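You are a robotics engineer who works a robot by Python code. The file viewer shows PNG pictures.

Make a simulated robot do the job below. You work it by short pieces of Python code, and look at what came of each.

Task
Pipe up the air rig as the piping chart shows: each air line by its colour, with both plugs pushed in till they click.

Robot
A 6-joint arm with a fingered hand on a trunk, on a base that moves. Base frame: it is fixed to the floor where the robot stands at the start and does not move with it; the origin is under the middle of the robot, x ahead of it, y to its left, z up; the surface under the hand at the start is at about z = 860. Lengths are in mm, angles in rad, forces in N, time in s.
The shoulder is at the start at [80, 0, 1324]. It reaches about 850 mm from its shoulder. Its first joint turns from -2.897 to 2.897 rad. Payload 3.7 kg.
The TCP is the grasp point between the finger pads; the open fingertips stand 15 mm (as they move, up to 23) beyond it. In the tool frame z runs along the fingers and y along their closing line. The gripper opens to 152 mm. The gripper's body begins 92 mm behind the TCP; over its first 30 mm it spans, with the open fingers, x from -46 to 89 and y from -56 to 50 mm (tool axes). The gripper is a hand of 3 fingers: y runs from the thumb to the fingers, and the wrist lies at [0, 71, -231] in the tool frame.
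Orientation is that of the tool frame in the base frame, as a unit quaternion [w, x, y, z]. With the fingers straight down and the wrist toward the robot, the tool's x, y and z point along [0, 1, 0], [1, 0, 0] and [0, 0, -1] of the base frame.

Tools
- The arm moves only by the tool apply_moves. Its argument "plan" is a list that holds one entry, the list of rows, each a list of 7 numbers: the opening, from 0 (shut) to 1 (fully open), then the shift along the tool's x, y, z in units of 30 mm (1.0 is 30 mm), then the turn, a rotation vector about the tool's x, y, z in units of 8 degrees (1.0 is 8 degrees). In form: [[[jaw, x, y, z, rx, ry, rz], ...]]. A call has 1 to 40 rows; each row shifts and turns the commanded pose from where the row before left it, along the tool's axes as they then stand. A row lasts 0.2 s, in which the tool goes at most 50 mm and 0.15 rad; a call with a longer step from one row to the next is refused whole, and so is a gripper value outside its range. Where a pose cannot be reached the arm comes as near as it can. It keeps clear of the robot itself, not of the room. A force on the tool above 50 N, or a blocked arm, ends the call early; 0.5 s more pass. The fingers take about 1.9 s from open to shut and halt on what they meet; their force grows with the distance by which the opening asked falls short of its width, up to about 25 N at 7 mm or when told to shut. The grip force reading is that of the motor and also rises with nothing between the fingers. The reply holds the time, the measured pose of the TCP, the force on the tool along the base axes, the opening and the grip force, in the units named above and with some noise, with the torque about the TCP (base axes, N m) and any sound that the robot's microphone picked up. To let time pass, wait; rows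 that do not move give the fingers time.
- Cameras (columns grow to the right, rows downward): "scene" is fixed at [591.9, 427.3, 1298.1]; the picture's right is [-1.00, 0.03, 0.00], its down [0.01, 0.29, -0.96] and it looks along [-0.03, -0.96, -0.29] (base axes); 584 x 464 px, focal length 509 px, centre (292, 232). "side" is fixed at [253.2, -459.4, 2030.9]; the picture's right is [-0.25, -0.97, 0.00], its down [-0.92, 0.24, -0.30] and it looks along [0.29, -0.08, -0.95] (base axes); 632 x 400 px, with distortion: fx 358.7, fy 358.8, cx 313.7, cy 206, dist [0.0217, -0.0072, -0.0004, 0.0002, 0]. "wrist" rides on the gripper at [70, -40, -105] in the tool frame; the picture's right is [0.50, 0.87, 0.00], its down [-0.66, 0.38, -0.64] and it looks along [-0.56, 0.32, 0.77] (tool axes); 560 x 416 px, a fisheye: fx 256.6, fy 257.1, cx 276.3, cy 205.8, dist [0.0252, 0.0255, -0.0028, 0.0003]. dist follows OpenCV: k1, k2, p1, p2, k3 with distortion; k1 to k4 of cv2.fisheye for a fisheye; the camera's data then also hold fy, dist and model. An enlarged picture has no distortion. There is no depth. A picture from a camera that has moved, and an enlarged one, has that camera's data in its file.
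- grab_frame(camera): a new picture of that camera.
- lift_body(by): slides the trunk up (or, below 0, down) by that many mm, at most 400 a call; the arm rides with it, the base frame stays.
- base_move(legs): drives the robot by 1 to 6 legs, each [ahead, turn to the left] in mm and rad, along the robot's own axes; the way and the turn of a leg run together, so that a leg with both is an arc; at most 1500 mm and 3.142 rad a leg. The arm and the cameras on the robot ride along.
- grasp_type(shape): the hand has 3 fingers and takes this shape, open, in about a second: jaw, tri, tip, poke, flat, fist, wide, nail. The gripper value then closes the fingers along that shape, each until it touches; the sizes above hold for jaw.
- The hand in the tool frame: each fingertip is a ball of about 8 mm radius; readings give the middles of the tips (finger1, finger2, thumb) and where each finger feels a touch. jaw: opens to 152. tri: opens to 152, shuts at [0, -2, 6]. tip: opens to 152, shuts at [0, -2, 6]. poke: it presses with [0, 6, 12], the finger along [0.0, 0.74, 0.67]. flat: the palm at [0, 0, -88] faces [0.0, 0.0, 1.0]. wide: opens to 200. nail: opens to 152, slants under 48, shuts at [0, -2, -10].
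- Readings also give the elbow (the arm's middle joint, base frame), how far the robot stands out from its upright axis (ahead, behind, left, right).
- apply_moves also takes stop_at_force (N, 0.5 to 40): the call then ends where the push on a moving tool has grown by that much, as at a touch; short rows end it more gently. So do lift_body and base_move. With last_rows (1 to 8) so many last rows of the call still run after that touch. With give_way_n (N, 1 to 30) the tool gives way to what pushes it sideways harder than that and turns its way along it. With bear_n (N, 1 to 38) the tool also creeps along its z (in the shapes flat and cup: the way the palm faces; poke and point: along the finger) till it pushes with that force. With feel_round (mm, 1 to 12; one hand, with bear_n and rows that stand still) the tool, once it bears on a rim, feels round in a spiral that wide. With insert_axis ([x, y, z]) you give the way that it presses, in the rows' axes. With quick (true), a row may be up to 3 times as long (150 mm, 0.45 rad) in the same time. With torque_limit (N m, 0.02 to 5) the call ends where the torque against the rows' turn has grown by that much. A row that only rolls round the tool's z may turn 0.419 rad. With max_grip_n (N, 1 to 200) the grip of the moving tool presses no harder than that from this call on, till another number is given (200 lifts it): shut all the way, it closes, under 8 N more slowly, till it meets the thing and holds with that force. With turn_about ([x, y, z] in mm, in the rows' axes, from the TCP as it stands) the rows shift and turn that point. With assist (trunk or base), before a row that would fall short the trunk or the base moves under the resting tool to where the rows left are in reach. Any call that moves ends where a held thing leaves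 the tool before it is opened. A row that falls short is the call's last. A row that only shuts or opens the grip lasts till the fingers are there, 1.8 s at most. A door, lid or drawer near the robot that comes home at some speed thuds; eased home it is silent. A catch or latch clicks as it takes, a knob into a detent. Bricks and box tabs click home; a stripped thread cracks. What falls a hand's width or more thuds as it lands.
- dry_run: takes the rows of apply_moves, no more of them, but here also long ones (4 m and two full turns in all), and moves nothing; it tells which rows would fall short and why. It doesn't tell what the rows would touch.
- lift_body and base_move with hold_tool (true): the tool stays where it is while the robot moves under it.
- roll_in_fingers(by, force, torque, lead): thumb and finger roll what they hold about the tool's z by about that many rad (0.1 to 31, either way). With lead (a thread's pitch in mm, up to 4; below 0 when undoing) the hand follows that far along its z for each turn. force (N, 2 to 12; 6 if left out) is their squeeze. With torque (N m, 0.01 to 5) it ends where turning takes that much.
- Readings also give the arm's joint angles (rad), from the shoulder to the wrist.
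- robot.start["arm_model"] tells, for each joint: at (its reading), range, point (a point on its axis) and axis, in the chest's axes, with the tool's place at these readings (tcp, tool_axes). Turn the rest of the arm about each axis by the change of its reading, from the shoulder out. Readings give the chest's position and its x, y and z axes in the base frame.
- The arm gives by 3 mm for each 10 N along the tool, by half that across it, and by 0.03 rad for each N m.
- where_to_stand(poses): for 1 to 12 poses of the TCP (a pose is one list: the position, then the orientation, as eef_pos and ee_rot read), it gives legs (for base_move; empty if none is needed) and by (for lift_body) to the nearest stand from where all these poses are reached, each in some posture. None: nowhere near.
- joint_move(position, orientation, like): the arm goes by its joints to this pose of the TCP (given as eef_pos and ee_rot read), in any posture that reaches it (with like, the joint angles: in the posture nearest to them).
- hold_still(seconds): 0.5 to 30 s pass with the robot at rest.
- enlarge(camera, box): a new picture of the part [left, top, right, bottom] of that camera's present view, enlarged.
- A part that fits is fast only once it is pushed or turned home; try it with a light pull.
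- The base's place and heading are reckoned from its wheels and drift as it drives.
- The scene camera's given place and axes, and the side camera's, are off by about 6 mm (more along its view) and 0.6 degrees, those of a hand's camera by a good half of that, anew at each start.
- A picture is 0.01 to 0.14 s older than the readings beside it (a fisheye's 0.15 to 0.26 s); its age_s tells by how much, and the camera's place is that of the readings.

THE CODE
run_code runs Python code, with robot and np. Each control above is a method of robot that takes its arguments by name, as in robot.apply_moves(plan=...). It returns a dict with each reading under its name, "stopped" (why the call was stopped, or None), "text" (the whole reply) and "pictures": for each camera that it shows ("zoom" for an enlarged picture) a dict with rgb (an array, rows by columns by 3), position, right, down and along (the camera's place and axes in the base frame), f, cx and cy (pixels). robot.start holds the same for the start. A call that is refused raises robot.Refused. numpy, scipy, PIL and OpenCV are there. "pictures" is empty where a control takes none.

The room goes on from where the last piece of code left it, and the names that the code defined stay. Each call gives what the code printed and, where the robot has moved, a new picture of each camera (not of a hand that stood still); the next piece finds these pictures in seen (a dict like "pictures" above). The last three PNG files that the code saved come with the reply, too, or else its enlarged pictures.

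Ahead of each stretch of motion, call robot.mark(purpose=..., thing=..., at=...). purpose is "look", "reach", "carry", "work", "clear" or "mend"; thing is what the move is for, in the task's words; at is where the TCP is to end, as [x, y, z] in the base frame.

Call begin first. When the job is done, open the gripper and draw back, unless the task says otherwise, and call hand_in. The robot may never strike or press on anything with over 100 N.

Request:
begin()

```text
The code runs in /workdir/runs/start0.
t: 0.0
eef_pos: [353.6, -484.5, 986.9]
ee_rot: [0.0, 0.707, 0.707, 0.001]
force: [0.3, -0.6, -0.2]
wrist_torque: [-0.03, 0.01, -0.04]
grip_width: 151.9
grip_force: 0.0
shape: jaw
fingertips: [[72.9, 41.7, 5.9], [-73.3, 42.1, 6.3], [0.5, -84.0, 6.3]]
joint angles: [0.951, 1.206, 0.0, 0.433, -0.616, -2.011, -1.114]
elbow: [271.6, -270.5, 1234.8]
trunk travel left (down, up): [-684.0, 156.0]
robot x, y, heading: [-2.9, 1.4, 0.006]
stands out: [485.0, 268.0, 304.0, 570.0]
chest position: [0.0, 0.2, 1323.9]
chest axes: [[1.0, 0.0, 0.0], [0.0, 1.0, 0.0002], [0.0, -0.0002, 1.0]]
at 0 s; pictures: scene, wrist, side
```

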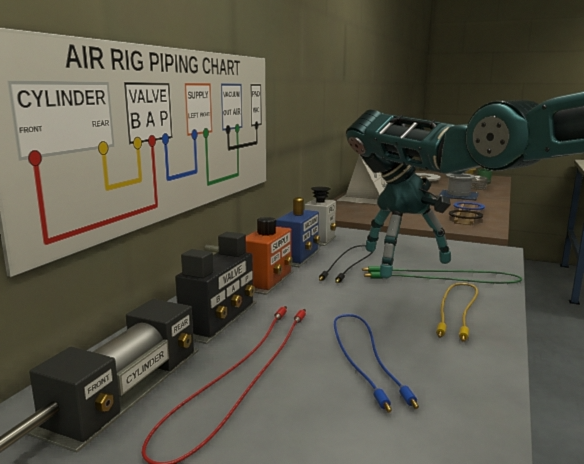

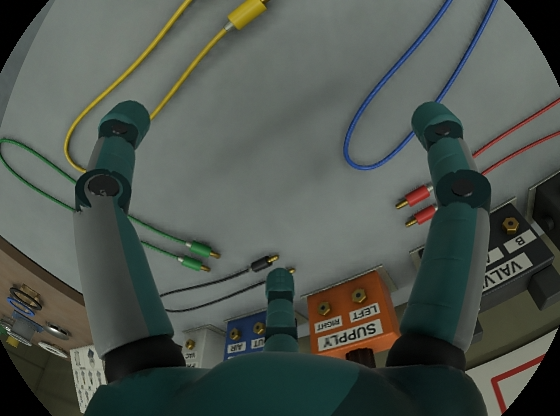

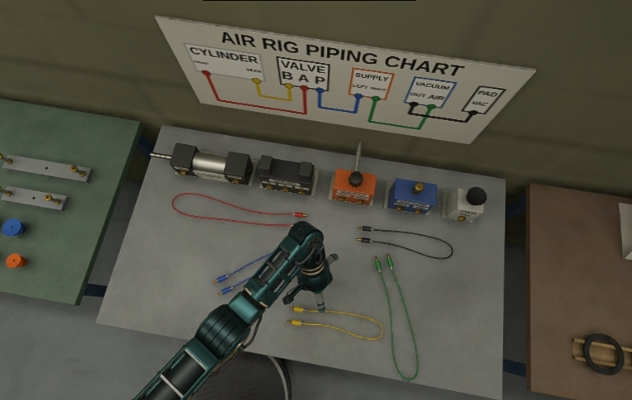

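```python
import json
print({k:v for k,v in robot.start.items() if k not in ('pictures','text')})
for k,p in robot.start['pictures'].items():
    print(k,{a:(b if a!='rgb' else b.shape) for a,b in p.items()})
r=robot.enlarge(camera='side',box=[150,0,550,160])
r=robot.enlarge(camera='scene',box=[0,20,280,280])
r=robot.enlarge(camera='side',box=[140,130,510,400])
print(r['text'])
print({a:(b if a!='rgb' else b.shape) for a,b in r['pictures']['zoom'].items()})
```

```text
{'stopped': None, 't': 0.0, 'eef_pos': [353.6, -484.5, 986.9], 'ee_rot': [0.0, 0.707, 0.707, 0.001], 'force': [0.3, -0.6, -0.2], 'wrist_torque': [-0.03, 0.01, -0.04], 'grip_width': 151.9, 'grip_force': 0.0, 'shape': 'jaw', 'fingertips': [[72.9, 41.7, 5.9], [-73.3, 42.1, 6.3], [0.5, -84.0, 6.3]], 'joint angles': [0.951, 1.206, 0.0, 0.433, -0.616, -2.011, -1.114], 'elbow': [271.6, -270.5, 1234.8], 'trunk travel left (down, up)': [-684.0, 156.0], 'robot x, y, heading': [-2.9, 1.4, 0.006], 'stands out': [485.0, 268.0, 304.0, 570.0], 'chest position': [0.0, 0.2, 1323.9], 'chest axes': [[1.0, 0.0, 0.0], [0.0, 1.0, 0.0002], [0.0, -0.0002, 1.0]], 'arm_model': {'at': [0.9519, 1.20672, 0.0, 0.43249, -0.61662, -2.0101, -1.11439], 'range': [[-2.86234, 2.86234], [-1.15192, 2.16421], [0.0, 0.0], [0.03491, 2.56563], [-2.86234, 2.86234], [-2.00713, 0.95993], [-3.00197, 3.00197]], 'point': [[80.0, 0.3, 98.3], [80.0, 0.2, 0.1], [135.5, -77.7, -36.4], [272.2, -269.7, -88.7], [322.1, -339.7, -117.9], [425.1, -484.3, -105.7], [380.1, -484.3, -159.3]], 'axis': [[0.0, -0.0002, -1.0], [-0.8145, -0.5801, 0.0001], [0.0, 0.0, 0.0], [-0.8145, -0.5801, 0.0001], [0.5788, -0.8126, 0.0686], [-0.6875, -0.441, 0.577], [-0.6431, 0.0007, -0.7658]], 'slides': [False, False, False, False, False, False, False], 'tcp': [354.3, -484.2, -336.2],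 'tool_axes': [[0.0002, 1.0, 0.0007], [1.0, -0.0002, -0.0004], [-0.0004, 0.0007, -1.0]]}}
scene {'position': array([ 591.9,  427.3, 1298.1]), 'right': array([-0.9994,  0.0346,  0.    ]), 'down': array([ 0.01  ,  0.2877, -0.9577]), 'along': array([-0.0332, -0.9571, -0.2879]), 'f': 508.7, 'cx': 292.0, 'cy': 232.0, 'age_s': 0.093, 'rgb': (464, 584, 3)}
wrist {'position': array([ 312.3, -413.3, 1092. ]), 'right': array([8.657e-01, 5.006e-01, 3.000e-04]), 'down': array([ 0.3833, -0.6633,  0.6427]), 'along': array([ 0.322 , -0.5562, -0.7661]), 'f': 256.6, 'cx': 276.3, 'cy': 205.8, 'fy': 257.1, 'dist': array([ 0.0252,  0.0255, -0.0028,  0.0003]), 'model': 'fisheye', 'age_s': 0.22, 'rgb': (416, 560, 3)}
side {'position': array([ 253.2, -459.4, 2030.9]), 'right': array([-0.2508, -0.968 ,  0.    ]), 'down': array([-0.923 ,  0.2392, -0.3013]), 'along': array([ 0.2917, -0.0756, -0.9535]), 'f': 358.7, 'cx': 313.7, 'cy': 206.0, 'fy': 358.8, 'dist': array([ 0.0217, -0.0072, -0.0004,  0.0002,  0.    ]), 'model': 'radial', 'age_s': 0.039, 'rgb': (400, 632, 3)}
1.47 times; it has an f, cx and cy of its own
{'position': array([ 253.2, -459.4, 2030.9]), 'right': array([-0.2508, -0.968 ,  0.    ]), 'down': array([-0.923 ,  0.2392, -0.3013]), 'along': array([ 0.2917, -0.0756, -0.9535]), 'f': 528.1, 'cx': 299.6, 'cy': 111.7, 'age_s': 0.039, 'rgb': (396, 632, 3)}
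at 0 s; pictures: 002_zoom.png, 003_zoom.png, 004_zoom.png
```

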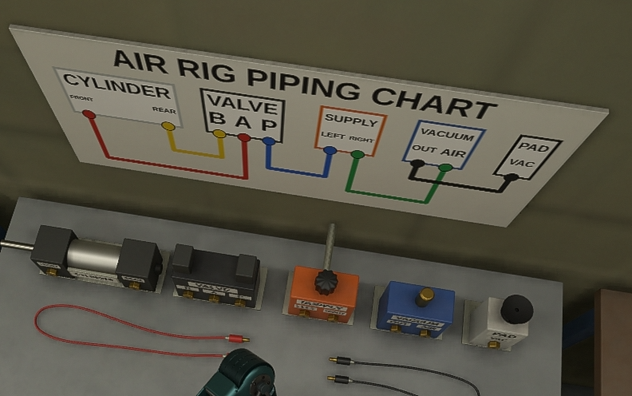

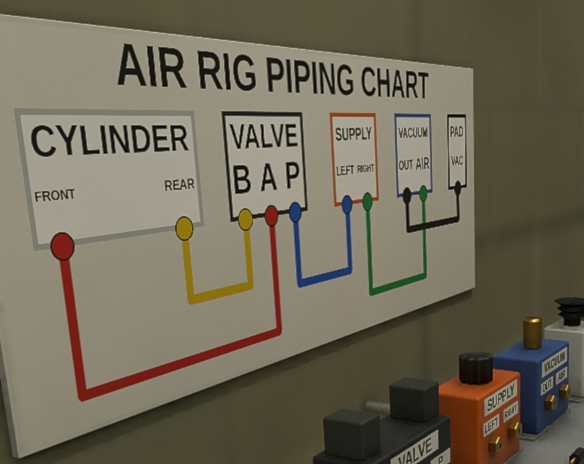

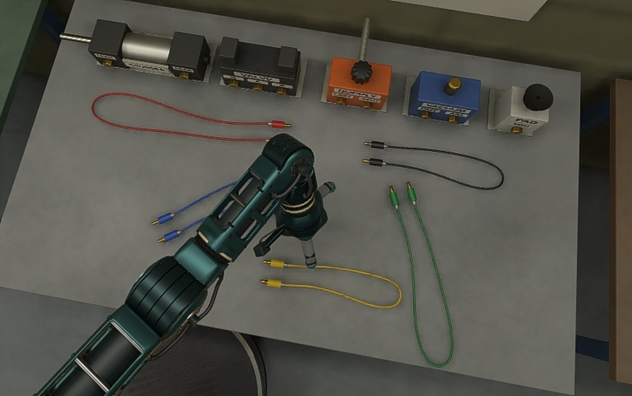

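```python
import cv2, pickle
from PIL import Image
Z={}
def zoom(cam,box,name=None):
    r=robot.enlarge(camera=cam,box=[int(b) for b in box])
    p=r['pictures']['zoom']
    if name: Z[name]=p
    return p
zoom('scene',[20,320,200,460],'sc_cyl')
zoom('scene',[160,225,320,350],'sc_valve')
zoom('scene',[240,170,390,295],'sc_sup')
```

```text
at 0 s; pictures: 005_zoom.png, 006_zoom.png, 007_zoom.png
```

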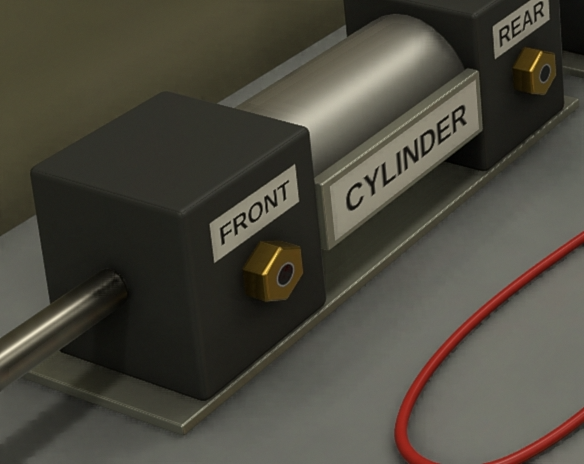

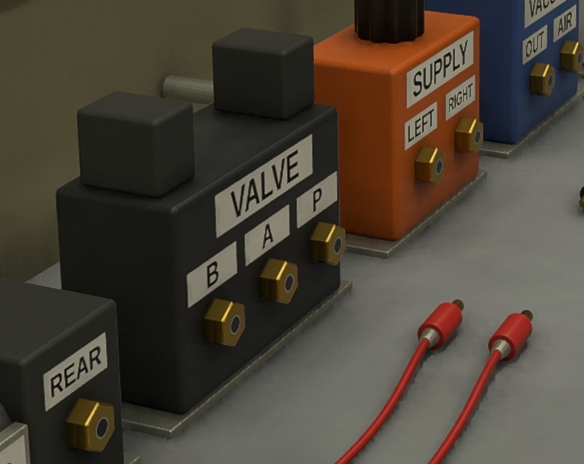

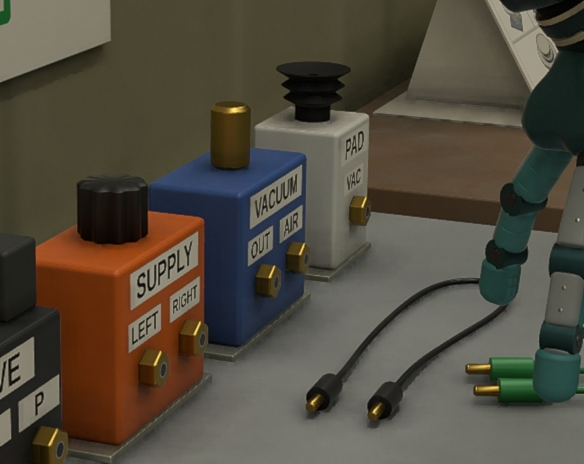

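```python
zoom('side',[160,135,265,201],'sd_cyl')
zoom('side',[250,145,385,230],'sd_valve')
zoom('side',[380,160,500,236],'sd_vac')
```

```text
at 0 s; pictures: 008_zoom.png, 009_zoom.png, 010_zoom.png
```

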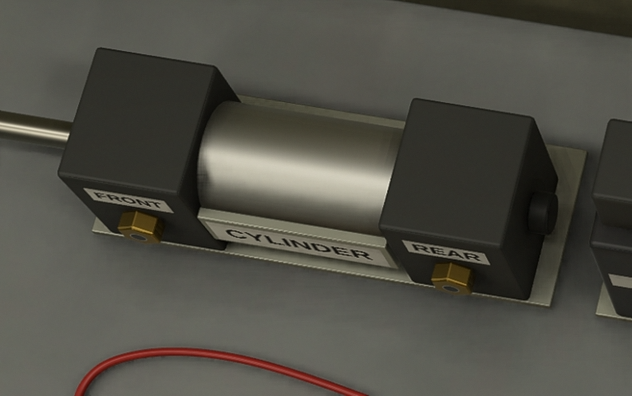

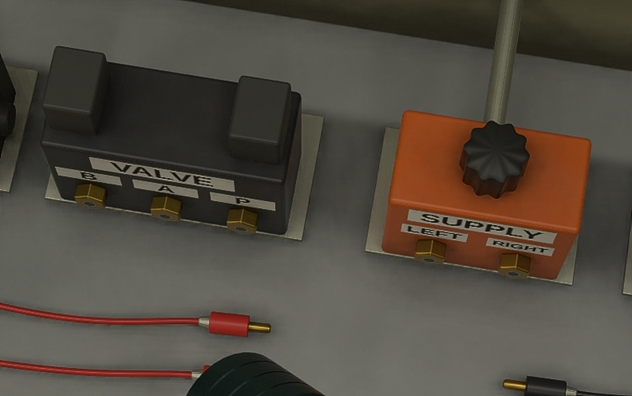

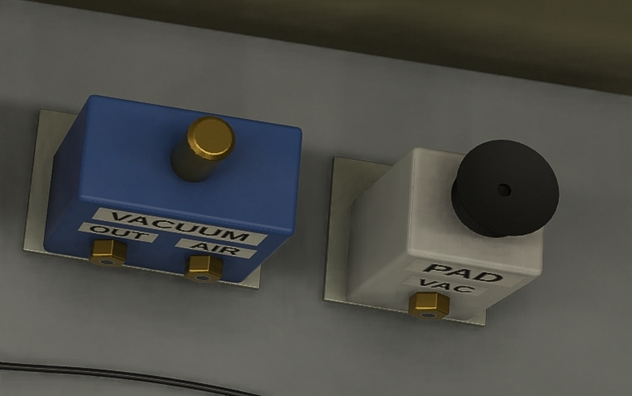

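```python
zoom('side',[335,215,440,281],'sd_bg')
zoom('side',[205,265,335,347],'sd_by')
zoom('scene',[360,300,480,420],'sc_by')
```

```text
at 0 s; pictures: 011_zoom.png, 012_zoom.png, 013_zoom.png
```

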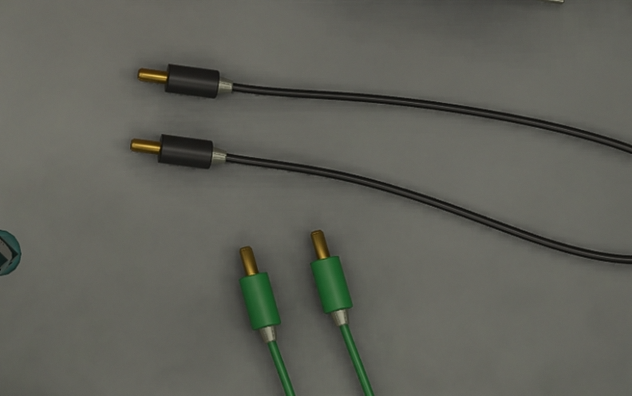

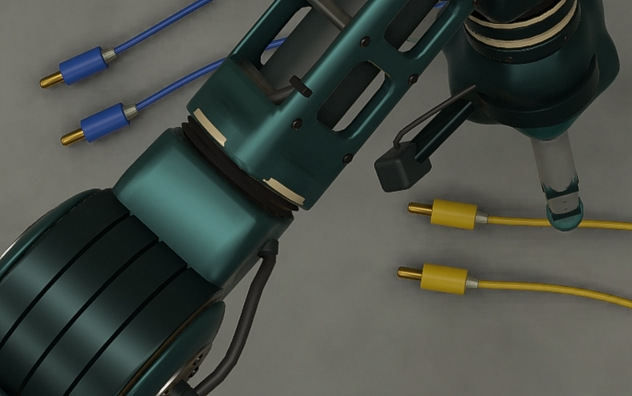

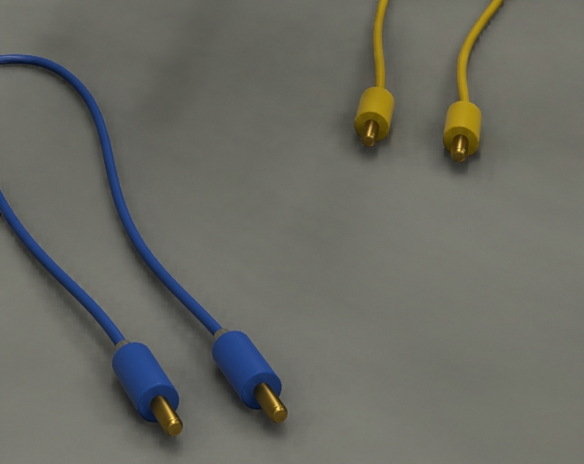

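```python
np.set_printoptions(precision=1,suppress=True,linewidth=150)
from scipy.spatial.transform import Rotation as Rot
from scipy.optimize import least_squares
def camR(p):
    M=np.array([p['right'],p['down'],p['along']],float).T
    u,s,vt=np.linalg.svd(M); return u@vt
def ray(p,uv):
    u,v=uv
    K=np.array([[p['f'],0,p['cx']],[0,p.get('fy',p['f']),p['cy']],[0,0,1.]])
    pt=np.array([[[u,v]]],float)
    m=p.get('model')
    if m=='fisheye': x=cv2.fisheye.undistortPoints(pt,K,np.array(p['dist'],float))[0,0]
    elif m=='radial': x=cv2.undistortPoints(pt,K,np.array(p['dist'],float))[0,0]
    else: x=np.array([(u-p['cx'])/p['f'],(v-p['cy'])/p.get('fy',p['f'])])
    d=camR(p)@np.array([x[0],x[1],1.]); return np.array(p['position'],float),d/np.linalg.norm(d)
def proj(p,X):
    X=np.atleast_2d(np.array(X,float)); c=(X-p['position'])@camR(p)
    K=np.array([[p['f'],0,p['cx']],[0,p.get('fy',p['f']),p['cy']],[0,0,1.]])
    m=p.get('model')
    if m=='fisheye':
        r=np.hypot(c[:,0],c[:,1]); th=np.arctan2(r,c[:,2]); k=p['dist']
        td=th*(1+k[0]*th**2+k[1]*th**4+k[2]*th**6+k[3]*th**8)
        return np.c_[K[0,0]*td*c[:,0]/r+K[0,2],K[1,1]*td*c[:,1]/r+K[1,2]]
    elif m=='radial':
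        return cv2.projectPoints(c,np.zeros(3),np.zeros(3),K,np.array(p['dist'],float))[0][:,0]
    return np.c_[K[0,0]*c[:,0]/c[:,2]+K[0,2],K[1,1]*c[:,1]/c[:,2]+K[1,2]]
def tri(*obs):
    A=np.zeros((3,3));b=np.zeros(3);rs=[ray(p,uv) for p,uv in obs]
    for o,d in rs:
        P=np.eye(3)-np.outer(d,d);A+=P;b+=P@o
    X=np.linalg.solve(A,b)
    return X,[round(float(np.linalg.norm(np.cross(X-o,d))),1) for o,d in rs]
def onz(p,uv,z):
    o,d=ray(p,uv); return o+d*(z-o[2])/d[2]
obs={
'FRONT':[('sc_cyl',(286,273)),('sd_cyl',(138,236))],
'REAR':[('sc_cyl',(544,74)),('sd_cyl',(450,289))],
'B':[('sc_valve',(234.5,324)),('sd_valve',(89,202))],
'A':[('sc_valve',(289,282)),('sd_valve',(164,215))],
'P':[('sc_valve',(338,245)),('sd_valve',(240,228))],
'LEFT':[('sc_sup',(162,369)),('sd_valve',(430,259))],
'RIGHT':[('sc_sup',(202,339)),('sd_valve',(514,273))],
'OUT':[('sc_sup',(276,282)),('sd_vac',(106,262))],
'AIR':[('sc_sup',(306,258)),('sd_vac',(202,278))],
'VAC':[('sc_sup',(367,211)),('sd_vac',(428,314))],
'blue1tip':[('sc_by',(174,428)),('sd_by',(41,84))],
'blue2tip':[('sc_by',(279,414)),('sd_by',(62,141))],
'yel1tip':[('sc_by',(369,139)),('sd_by',(408,207))],
'yel2tip':[('sc_by',(459,155)),('sd_by',(398,271))],
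'blk1tip':[('sc_sup',(311,408)),('sd_bg',(138,73))],
'blk2tip':[('sc_sup',(373,417)),('sd_bg',(131,145))],
'gr1tip':[('sc_sup',(466,369)),('sd_bg',(316,231))],
'gr2tip':[('sc_sup',(473,391)),('sd_bg',(245,247))],
'red1tip':[('sc_valve',(459,303)),('sd_valve',(271,328))],
}
P0={}
for k,o in obs.items():
    X,e=tri(*[(Z[n],uv) for n,uv in o]);P0[k]=X;print(k,X,e)
```

```text
FRONT [ 814.6 -147.9  899. ] [4.9, 4.9]
REAR [ 739.4 -312.1  895.9] [5.4, 5.4]
B [ 691.8 -418.1  894.9] [6.7, 6.7]
A [ 668.3 -468.1  894.5] [7.0, 7.0]
P [ 645.  -518.7  893.3] [7.3, 7.3]
LEFT [ 588.8 -644.8  890.6] [7.4, 7.4]
RIGHT [ 563.3 -700.1  889.6] [8.0, 8.0]
OUT [ 508.4 -819.7  887.5] [8.5, 8.5]
AIR [ 482.9 -875.5  887.1] [8.6, 8.6]
VAC [  424.2 -1006.9   884. ] [9.6, 9.6]
blue1tip [ 439.9 -174.3  857.3] [4.5, 4.5]
blue2tip [ 400.1 -181.2  857.2] [4.6, 4.6]
yel1tip [ 301.6 -391.1  853.8] [5.7, 5.7]
yel2tip [ 264.6 -375.4  853.2] [5.7, 5.7]
blk1tip [ 495.8 -676.4  851. ] [8.2, 8.2]
blk2tip [ 457.9 -660.8  850.4] [7.5, 7.5]
gr1tip [ 385.9 -745.9  848.7] [7.9, 7.9]
gr2tip [ 387.7 -705.4  848.9] [7.4, 7.4]
red1tip [ 578.3 -523.7  854.7] [6.9, 6.9]
at 0 s; pictures: none, as the robot has not moved
```

```python
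zoom('wrist',[290,240,420,345],'w0_sup')
zoom('wrist',[160,225,310,365],'w0_blk')
zoom('wrist',[385,160,545,280],'w0_red')
```

```text
at 0 s; pictures: 014_zoom.png, 015_zoom.png, 016_zoom.png
```

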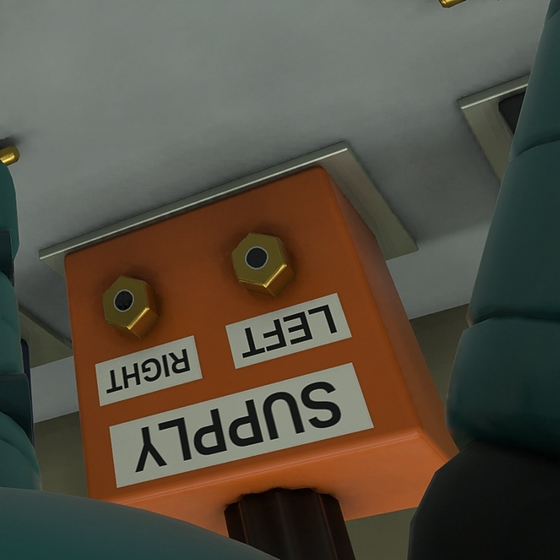

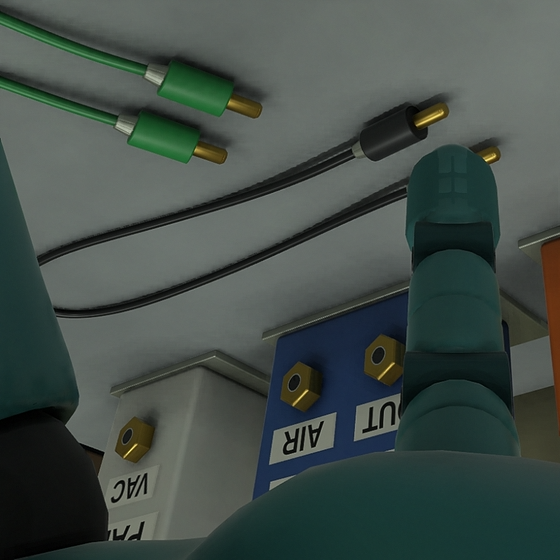

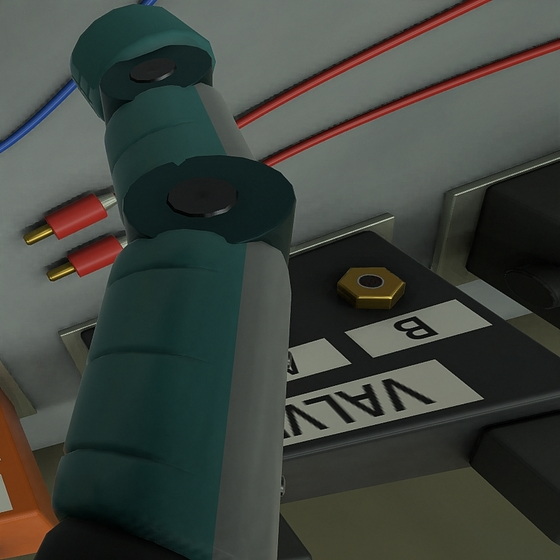

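```python
zoom('scene',[340,160,490,290],'sc_hand')
zoom('side',[270,235,375,325],'sd_hand')
zoom('wrist',[190,0,300,82],'w0_yel')
```

```text
at 0 s; pictures: 017_zoom.png, 018_zoom.png, 019_zoom.png
```

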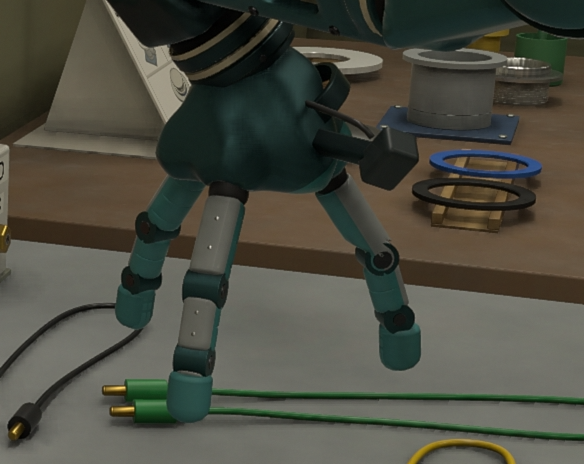

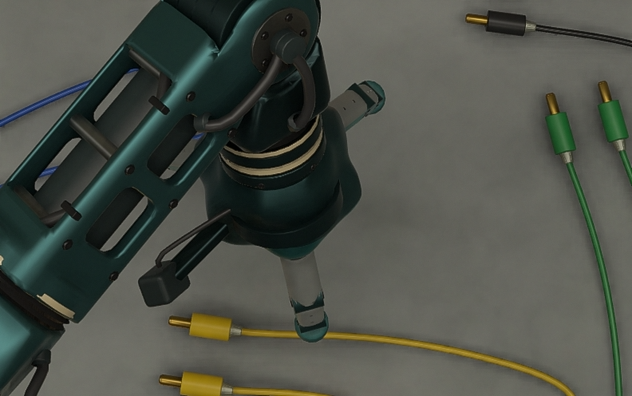

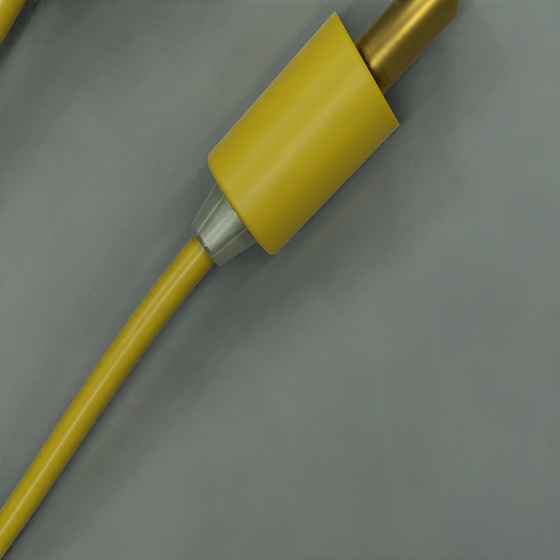

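```python
def q2R(q): return Rot.from_quat([q[1],q[2],q[3],q[0]]).as_matrix()
def R2q(R):
    q=Rot.from_matrix(R).as_quat(); return [float(q[3]),float(q[0]),float(q[1]),float(q[2])]
S=robot.start
Rt0=q2R(S['ee_rot']); T0=np.array(S['eef_pos'])
for n in ['w0_sup','w0_blk','w0_red']: print(n,{a:b for a,b in Z[n].items() if a!='rgb'})
obs['LEFT'].append(('w0_sup',(256.5,258)));obs['RIGHT'].append(('w0_sup',(124,300)))
obs['AIR'].append(('w0_blk',(294,382)));obs['OUT'].append(('w0_blk',(378,355)));obs['VAC'].append(('w0_blk',(127,437)))
obs['B'].append(('w0_red',(370.5,281)))
obs['gr2tip'].append(('w0_blk',(259,111)));obs['gr1tip'].append(('w0_blk',(224,157)))
obs['blk2tip'].append(('w0_blk',(445,109)));obs['blk1tip'].append(('w0_blk',(498,153)))
obs['red1tip'].append(('w0_red',(49,276)))
obs['red2tip']=[('w0_red',(26,239)),('sc_valve',(527,314))]
obs['yel1fer']=[('w0_yel',(205,248)),('sd_by',(488,219))]
obs['supplate_fl']=[('w0_sup',(346,143)),('sd_valve',(365,251)),('sc_valve',(387,252))]
obs['supplate_fr']=[('w0_sup',(39,251)),('sd_valve',(574,284)),('sc_valve',(487,171))]
known={'f1':(T0+Rt0@np.array(S['fingertips'][0]),[('sc_hand',(189,404))]),
       'f2':(T0+Rt0@np.array(S['fingertips'][1]),[('sc_hand',(134,312)),('sd_hand',(370,97))]),
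       'th':(T0+Rt0@np.array(S['fingertips'][2]),[('sc_hand',(400,353)),('sd_hand',(312,326))])}
for k,(X,o) in known.items():
    for n,uv in o: print(k,n,proj(Z[n],X),uv)
def adj(p,c):
    # c: dpos(3), rotvec(3) in base frame
    q=dict(p);R=Rot.from_rotvec(c[3:]).as_matrix()
    q['position']=np.array(p['position'])+c[:3]
    for a in ('right','down','along'): q[a]=R@np.array(p[a])
    return q
ports=['FRONT','REAR','B','A','P','LEFT','RIGHT','OUT','AIR','VAC']
names=list(obs)
for k in names:
    if k not in P0: P0[k]=tri(*[(Z[n],uv) for n,uv in obs[k]])[0]
def unpack(x):
    return {'sc':x[0:6],'sd':x[6:12],'w0':x[12:18]},{k:x[18+3*i:21+3*i] for i,k in enumerate(names)}
def res(x):
    C,P=unpack(x);r=[]
    for c,s in (('sc',1),('sd',1),('w0',.6)):
        r+=list(C[c][:3]/(5*s))+list(C[c][3:]/(0.008*s))
    cams={n:adj(Z[n],C[n[:2]]) for n in Z if n[:2] in C}
    for k in names:
        for n,uv in obs[k]: r+=list((proj(cams[n],P[k])[0]-uv)/1.5)
    for k,(X,o) in known.items():
        for n,uv in o: r+=list((proj(cams[n],X)[0]-uv)/3)
    zs=np.array([P[k][2] for k in ports]);r+=list((zs-zs.mean())/0.5)
    zs=np.array([P[k][2] for k in names if k.endswith('tip') or k.endswith('fer')]);r+=list((zs-zs.mean())/0.7)
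    r.append((zs.mean()-868)/4)
    return np.array(r)
x0=np.r_[np.zeros(18),np.concatenate([P0[k] for k in names])]
sol=least_squares(res,x0,x_scale='jac')
C,P=unpack(sol.x);print(sol.cost,len(sol.fun))
for c in C: print(c,C[c][:3],np.degrees(C[c][3:]).round(2).tolist())
for k in names: print(k,P[k],[ (proj(adj(Z[n],C[n[:2]]),P[k])[0]-uv).round(1).tolist() for n,uv in obs[k]])
```

```text
w0_sup {'position': array([ 312.3, -413.3, 1092. ]), 'right': array([0.9, 0.5, 0. ]), 'down': array([ 0.4, -0.7,  0.6]), 'along': array([ 0.3, -0.6, -0.8]), 'f': 886.4, 'cx': -47.7, 'cy': -73.2, 'age_s': 0.22}
w0_blk {'position': array([ 312.3, -413.3, 1092. ]), 'right': array([0.9, 0.5, 0. ]), 'down': array([ 0.4, -0.7,  0.6]), 'along': array([ 0.3, -0.6, -0.8]), 'f': 799.1, 'cx': 440.2, 'cy': -51.1, 'age_s': 0.22}
w0_red {'position': array([ 312.3, -413.3, 1092. ]), 'right': array([0.9, 0.5, 0. ]), 'down': array([ 0.4, -0.7,  0.6]), 'along': array([ 0.3, -0.6, -0.8]), 'f': 481.5, 'cx': -216.2, 'cy': 237.4, 'age_s': 0.22}
f1 sc_hand [[190.5 378.4]] (189, 404)
f2 sc_hand [[135.6 289.7]] (134, 312)
f2 sd_hand [[366.8 115.2]] (370, 97)
th sc_hand [[394.5 329.3]] (400, 353)
th sd_hand [[308.1 335.7]] (312, 326)
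15.64317275831214 168
sc [-1.5 -0.7 -0.8] [-0.71, 0.3, 0.21]
sd [-1.3  0.5 -4.2] [0.23, 0.33, -0.22]
w0 [-1.4 -0.4 -0.6] [-0.02, -0.15, -0.08]
FRONT [ 806.9 -147.9  905.3] [[-0.2, 0.2], [0.3, 0.2]]
REAR [ 731.9 -310.7  905. ] [[0.8, -0.5], [-0.6, -0.8]]
B [ 684.4 -415.8  905.2] [[-0.4, -0.4], [0.2, 0.3], [-0.0, -0.5]]
A [ 661.  -465.3  905.3] [[-0.4, 0.2], [0.3, 0.5]]
P [ 637.8 -515.   905.2] [[-0.4, -0.1], [0.1, 0.5]]
LEFT [ 582.  -638.9  905.2] [[0.3, -0.5], [-0.2, -0.6], [-0.1, -0.3]]
RIGHT [ 556.7 -692.9  905.2] [[-0.1, -0.5], [-0.3, -0.1], [-0.2, -0.1]]
OUT [ 502.  -810.1  905.2] [[0.4, -0.4], [0.3, 0.0], [0.5, -0.2]]
AIR [ 477.  -864.5  905.3] [[0.3, 0.5], [0.2, -0.1], [0.3, 0.1]]
VAC [ 419.1 -991.8  905.3] [[-0.1, -0.2], [0.3, 0.4], [0.5, -0.2]]
blue1tip [ 435.2 -174.8  867.9] [[0.2, 0.0], [0.0, -0.4]]
blue2tip [ 395.6 -181.8  868.1] [[0.1, 0.2], [0.2, -0.2]]
yel1tip [ 298.1 -389.3  868.1] [[-0.3, 0.4], [0.2, 0.3]]
yel2tip [ 261.5 -373.7  868. ] [[-0.5, 0.0], [-0.0, 0.6]]
blk1tip [ 490.  -669.8  868.1] [[-1.1, -1.4], [0.3, 0.3], [-0.2, -1.4]]
blk2tip [ 452.6 -654.4  867.9] [[-0.4, -1.5], [0.2, -0.5], [-0.2, -1.3]]
gr1tip [ 381.3 -737.3  867.8] [[-0.0, -0.6], [-0.1, 0.4], [0.3, 0.1]]
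gr2tip [ 383.  -697.5  867.6] [[0.5, -0.8], [-0.2, 0.1], [0.4, 0.3]]
red1tip [ 571.6 -519.4  868. ] [[-0.1, 0.4], [-0.7, 0.0], [-0.6, 0.5]]
red2tip [ 534.5 -504.4  867.9] [[0.2, 0.6], [0.4, 0.4]]
yel1fer [ 278.5 -437.5  867.9] [[-0.0, -0.2], [0.7, -0.8]]
supplate_fl [ 612.3 -601.   863.5] [[-0.0, 1.2], [-0.5, -0.5], [1.0, 1.7]]
supplate_fr [ 548.8 -741.1  861.9] [[-0.8, 2.0], [-1.1, 0.6], [-0.4, 2.2]]
at 0 s; pictures: none, as the robot has not moved
```

```python
Csc=C['sc'].copy();Csd=C['sd'].copy()
def fix(p):
    if abs(p['position'][0]-591.9)<.5 and abs(p['position'][1]-427.3)<.5: return adj(p,Csc)
    if abs(p['position'][2]-2030.9)<.5: return adj(p,Csd)
    return p
pp=np.array([P[k] for k in ports]);d=np.linalg.svd(pp[:,:2]-pp[:,:2].mean(0))[2][0];d*=np.sign(d[1])
V=np.r_[d,0];U=np.array([d[1],-d[0],0]);K=np.array([0,0,1.]);RT=np.array([U,V,K]).T
print(np.degrees(np.arctan2(U[1],U[0])))
def tb(X): return np.array(X)@RT
def bt(X): return RT@np.array(X,float)
for k in names: print(k,tb(P[k]))
sd=fix(S['pictures']['side']);sc=fix(S['pictures']['scene'])
for n,uv in dict(tab_fl=(96,323),tab_bl=(163,125),tab_br=(507,178),tab_r=(502,390),tab_f=(300,362),ltab=(78,304),rtab=(527,390)).items(): print(n,tb(onz(sd,uv,860)))
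def T2(a,b): 
    X,e=tri((fix(Z[a[0]]),a[1]),(fix(Z[b[0]]),b[1]));return tb(X),e
print('cyl top front left',T2(('sc_cyl',(181,212)),('sd_cyl',(60,174))))
print('valve top front left',T2(('sc_valve',(174,209)),('sd_valve',(42,141))))
print('solenoid top front left',T2(('sc_valve',(154,124)),('sd_valve',(44,107))))
print('supply top front left',T2(('sc_sup',(115,258)),('sd_valve',(391,199))))
print('vac top front left',T2(('sc_sup',(238,197)),('sd_vac',(80,197))))
print('pad top front left',T2(('sc_sup',(331,138)),('sd_vac',(406,252))))
print('cup',T2(('sc_sup',(313,69)),('sd_vac',(505,190))))
print('knob',T2(('sc_sup',(112,186)),('sd_valve',(496,151))))
# top-down rectified map
def topmap(p,u0=250,u1=950,v0=-900,v1=400,s=1.0,z=864):
    us=np.arange(u1,u0,-1/s);vs=np.arange(v1,v0,-1/s)
    VV,UU=np.meshgrid(vs,us);X=np.stack([UU,VV,np.full_like(UU,z)],-1).reshape(-1,3)@RT.T
    uv=proj(p,X).reshape(len(us),len(vs),2).astype(np.float32)
    im=cv2.remap(np.ascontiguousarray(p['rgb']),uv[...,0],uv[...,1],cv2.INTER_CUBIC)
    for u in range(int(np.ceil(u0/100))*100,u1,100):
        y=int((u1-u)*s);cv2.line(im,(0,y),(12,y),(255,255,255),1);cv2.putText(im,str(u),(14,y+4),0,.4,(255,255,255),1)
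    for v in range(int(np.ceil(v0/100))*100,v1,100):
        x=int((v1-v)*s);cv2.line(im,(x,0),(x,12),(255,255,255),1);cv2.putText(im,str(v),(x-14,24),0,.4,(255,255,255),1)
    return im
Image.fromarray(topmap(sd,u0=100,s=0.9)).save('top.png')
```

```text
-24.702503383788667
FRONT [794.9 202.8 905.3]
REAR [794.8  23.5 905. ]
B [795.6 -91.8 905.2]
A [ 795.  -146.5  905.3]
P [ 794.7 -201.3  905.2]
LEFT [ 795.8 -337.2  905.2]
RIGHT [ 795.3 -396.9  905.2]
OUT [ 794.7 -526.2  905.2]
AIR [ 794.6 -586.   905.3]
VAC [ 795.2 -725.9  905.3]
blue1tip [468.4  23.  867.9]
blue2tip [435.4   0.1 868.1]
yel1tip [ 433.5 -229.1  868.1]
yel2tip [ 393.8 -230.2  868. ]
blk1tip [ 725.1 -403.7  868.1]
blk2tip [ 684.7 -405.4  867.9]
gr1tip [ 654.6 -510.4  867.8]
gr2tip [ 639.5 -473.6  867.6]
red1tip [ 736.4 -233.   868. ]
red2tip [ 696.4 -234.9  867.9]
yel1fer [ 435.8 -281.1  867.9]
supplate_fl [ 807.5 -290.1  863.5]
supplate_fr [ 808.3 -443.9  861.9]
tab_fl [288.8 347.7 860. ]
tab_bl [984.5 348.  860. ]
tab_br [ 989.8 -888.2  860. ]
tab_r [ 316.9 -883.6  860. ]
tab_f [ 286.8 -290.6  860. ]
ltab [333.1 422.4 860. ]
rtab [ 329.9 -954.5  860. ]
cyl top front left (array([809.1, 235.7, 948.3]), [0.7, 0.7])
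valve top front left (array([810.1, -64.5, 973.3]), [0.3, 0.3])
solenoid top front left (array([ 820.7,  -69.1, 1012.3]), [1.0, 1.0])
supply top front left (array([ 808.4, -303.3,  981.7]), [1.7, 1.7])
vac top front left (array([ 810.4, -493.8,  971.6]), [0.4, 0.4])
pad top front left (array([ 811.2, -686.8,  970.1]), [1.6, 1.6])
cup (array([ 841.1, -724.7, 1014.1]), [0.8, 0.8])
knob (array([ 842.3, -366.5, 1006.4]), [0.1, 0.1])
at 0 s; pictures: top.png
```

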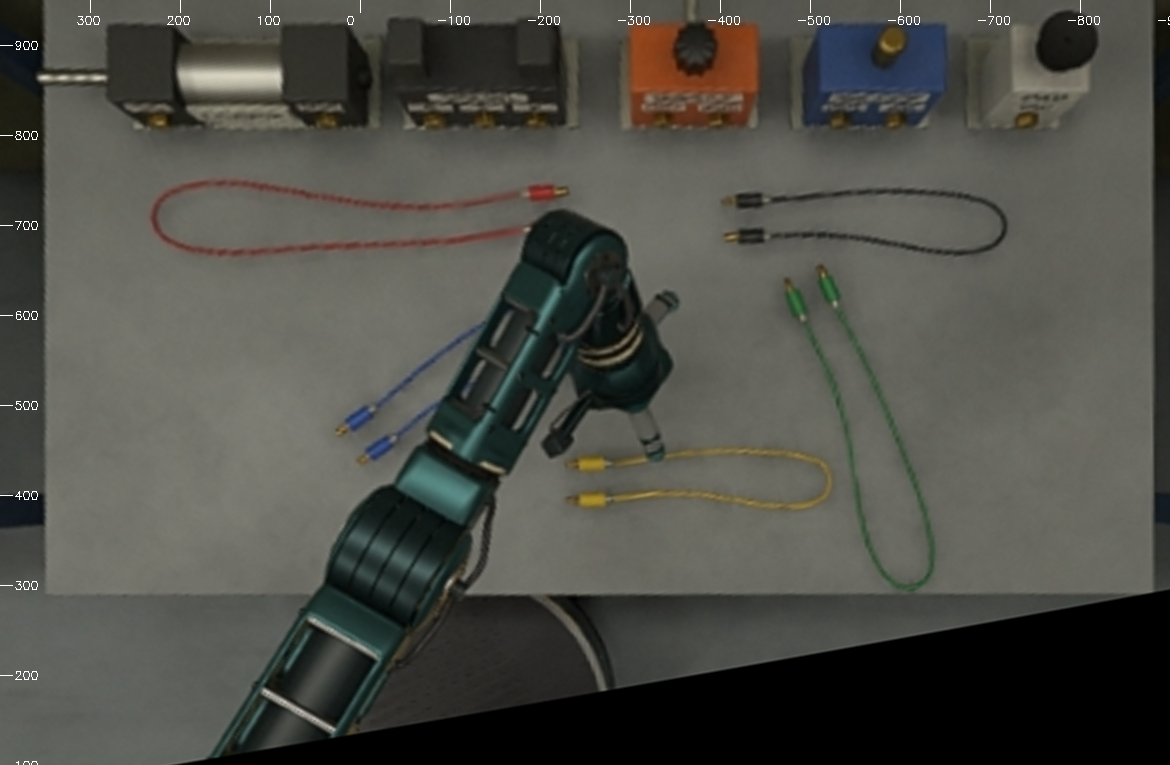

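```python
AM=S['arm_model']
ax=np.array(AM['axis'],float);pt=np.array(AM['point'],float);q0=np.array(AM['at']);rng=np.array(AM['range'])
JI=[0,1,3,4,5,6]
for i in JI: ax[i]/=np.linalg.norm(ax[i])
Rtool0=np.array(AM['tool_axes']).T;tcp0=np.array(AM['tcp'])
def rod(a,t):
    Kx=np.array([[0,-a[2],a[1]],[a[2],0,-a[0]],[-a[1],a[0],0]]);return np.eye(3)+np.sin(t)*Kx+(1-np.cos(t))*Kx@Kx
def fk(q,full=False):
    R=np.eye(3);t=np.zeros(3);A=[];Pn=[]
    for i in JI:
        A.append(R@ax[i]);Pn.append(R@pt[i]+t)
        Ri=rod(ax[i],q[i]-q0[i]);t=R@(pt[i]-Ri@pt[i])+t;R=R@Ri
    p=R@tcp0+t;Rr=R@Rtool0
    return (p,Rr,np.array(A),np.array(Pn)) if full else (p,Rr)
def ik(p,R,q,it=60):
    q=np.array(q,float)
    for _ in range(it):
        pc,Rc,A,Pn=fk(q,True)
        e=np.r_[(p-pc)/300,Rot.from_matrix(R@Rc.T).as_rotvec()]
        if np.linalg.norm(e)<2e-4: break
        J=np.vstack([np.cross(A,pc-Pn).T/300,A.T])
        dq=J.T@np.linalg.solve(J@J.T+1e-3*np.eye(6),e)
        dq*=min(1,.4/np.abs(dq).max())
        q[JI]=np.clip(q[JI]+dq,rng[JI,0],rng[JI,1])
    return q,np.linalg.norm(e)
def margin(q): return float(np.minimum(q[JI]-rng[JI,0],rng[JI,1]-q[JI]).min())
for z in (200,300,350):
    print(z,[np.linalg.norm(onz(sd,uv,z)[:2]).round(0) for uv in [(275,359),(287,375),(291,395)]],[onz(sd,uv,z)[:2] for uv in [(275,359),(287,375),(291,395)]])
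print(np.linalg.norm(pt[3]-pt[1]),np.linalg.norm(pt[5]-pt[3]))
for q4 in (0.035,0.2,0.43,0.8,1.2):
    q=q0.copy();q[3]=q4;print(q4,np.linalg.norm(fk(q,True)[3][4]-pt[1]))
def Rdown(yaw):  # tool x direction at angle yaw in table frame, z down
    x=np.cos(yaw)*U+np.sin(yaw)*V;z=-K;return np.array([x,np.cross(z,x),z]).T
for v in (203,-146,-397,-726):
    r=robot.where_to_stand(poses=[list(bt([780,v,911]))+R2q(Rdown(np.pi))]);print(v,r['text'])
zoom('side',[100,290,330,400])
```

```text
200 [np.float64(259.0), np.float64(272.0), np.float64(272.0)] [array([ 117.7, -231. ]), array([  37. , -269.7]), array([ -48.2, -268.1])]
300 [np.float64(274.0), np.float64(284.0), np.float64(280.0)] [array([ 125.1, -243.5]), array([  48.7, -280. ]), array([ -31.8, -278.5])]
350 [np.float64(281.0), np.float64(290.0), np.float64(285.0)] [array([ 128.7, -249.7]), array([  54.6, -285.2]), array([ -23.6, -283.8])]
343.0339487572622 264.0465299904546
0.035 604.0970265232456
0.2 606.9887332944496
0.43 604.2481471756503
0.8 583.4380726582295
1.2 539.031660912382
203 legs: None
by: None
-146 legs: [[0.0, -0.588], [270.4, 0.0], [0.0, 0.588]]
by: 0.0
-397 legs: [[0.0, -1.107], [335.4, 0.0], [0.0, 1.107]]
by: -100.0
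-726 legs: [[0.0, -1.429], [530.3, 0.0], [0.0, 1.168]]
by: -100.0
at 0 s; pictures: scene, wrist, side, 024_zoom.png
```

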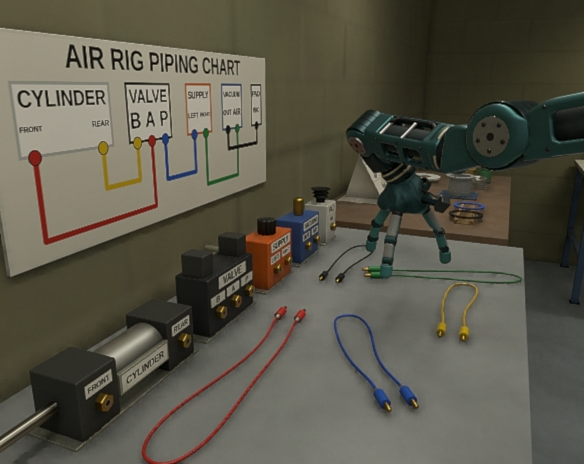

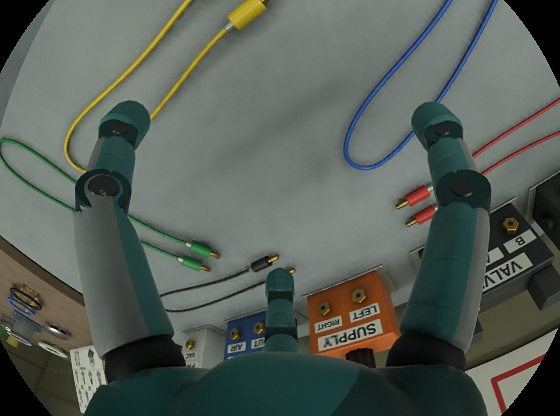

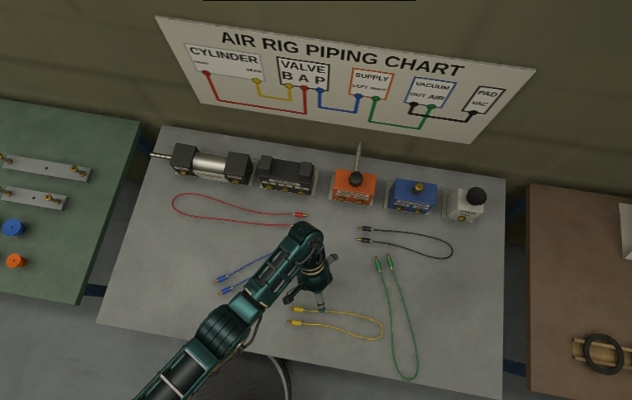

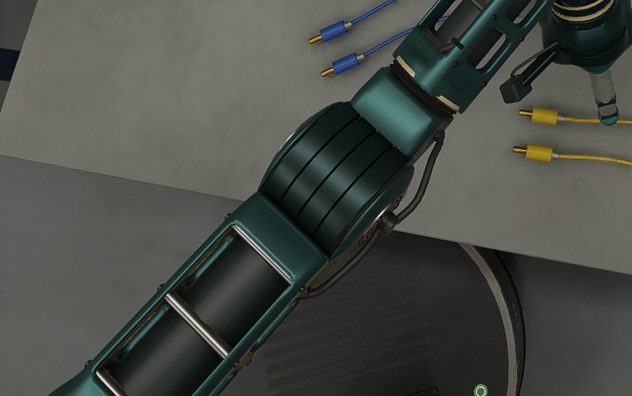

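```python
HT=np.arctan2(U[1],U[0])
def legs2pose(legs,st=(0,0,0)):
    x,y,h=st
    for a,t in legs:
        if abs(t)<1e-6: x+=a*np.cos(h);y+=a*np.sin(h)
        else: x+=a/t*(np.sin(h+t)-np.sin(h));y+=a/t*(np.cos(h)-np.cos(h+t))
        h+=t
    return x,y,h
def wts(poses):
    r=robot.where_to_stand(poses=[list(map(float,bt(p)))+R2q(R) for p,R in poses])
    if r.get('legs') is None: return None
    x,y,h=legs2pose(r['legs']);return tb([x,y,0])[:2],round(np.degrees(h-HT),1),r['by']
for yaw in (np.pi,-np.pi/2*1.0,np.pi/2,):
  for u,v in [(780,203),(780,100),(780,23),(780,-250),(850,-250),(900,-250),(950,-250),(1000,-250),(780,-726),(780,-850)]:
    print(round(yaw,2),u,v,wts([([u,v,911],Rdown(yaw))]))
```

```text
3.14 780 203 None
3.14 780 100 (array([267.1, -42.2]), np.float64(24.7), 100.0)
3.14 780 23 (array([267.1, -42.2]), np.float64(24.7), 100.0)
3.14 780 -250 (array([267.1, -42.2]), np.float64(24.7), -100.0)
3.14 850 -250 (array([ 298.5, -110.3]), np.float64(9.7), -100.0)
3.14 900 -250 (array([ 298.5, -110.3]), np.float64(9.7), -100.0)
3.14 950 -250 (array([ 298.5, -110.3]), np.float64(-5.3), -200.0)
3.14 1000 -250 None
3.14 780 -726 (array([ 287.5, -445.6]), np.float64(9.7), -100.0)
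3.14 780 -850 (array([ 318.6, -514. ]), np.float64(-5.3), -100.0)
-1.57 780 203 (array([267.1, -42.2]), np.float64(24.7), 0.0)
-1.57 780 100 (array([199. , -73.5]), np.float64(24.7), -100.0)
-1.57 780 23 (array([199. , -73.5]), np.float64(24.7), 0.0)
-1.57 780 -250 (array([267.1, -42.2]), np.float64(24.7), 0.0)
-1.57 850 -250 (array([ 261.7, -209.8]), np.float64(24.7), 0.0)
-1.57 900 -250 (array([ 298.5, -110.3]), np.float64(9.7), -100.0)
-1.57 950 -250 (array([ 324. , -346.4]), np.float64(-5.3), -200.0)
-1.57 1000 -250 (array([ 324. , -346.4]), np.float64(-5.3), -200.0)
-1.57 780 -726 (array([ 287.5, -445.6]), np.float64(9.7), 0.0)
-1.57 780 -850 (array([ 318.6, -514. ]), np.float64(-5.3), 0.0)
1.57 780 203 None
1.57 780 100 None
1.57 780 23 None
1.57 780 -250 None
1.57 850 -250 None
1.57 900 -250 None
1.57 950 -250 None
1.57 1000 -250 None
1.57 780 -726 None
1.57 780 -850 None
at 0 s; pictures: scene, wrist, side
```

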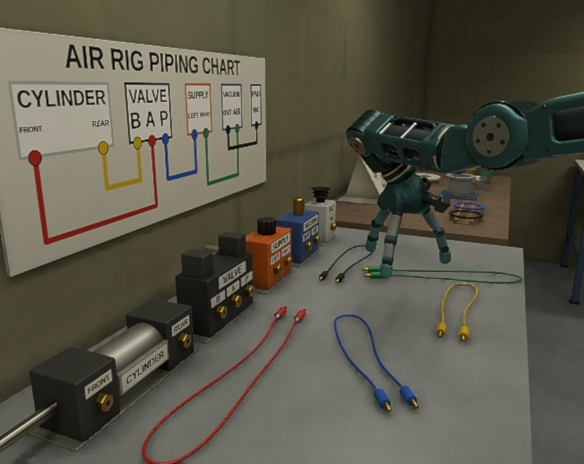

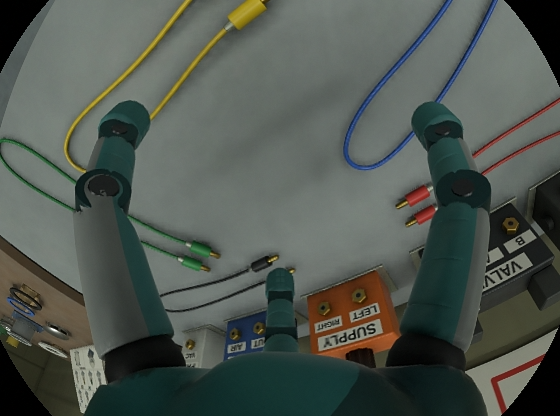

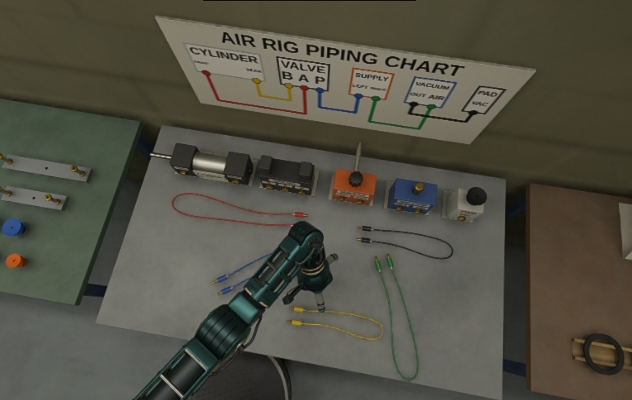

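```python
zoom('scene',[362,195,459,285],'sc_fing')
zoom('wrist',[235,255,330,360],'w0_f2')
zoom('wrist',[380,80,510,230],'w0_f1')
```

```text
at 0 s; pictures: 057_zoom.png, 058_zoom.png, 059_zoom.png
```

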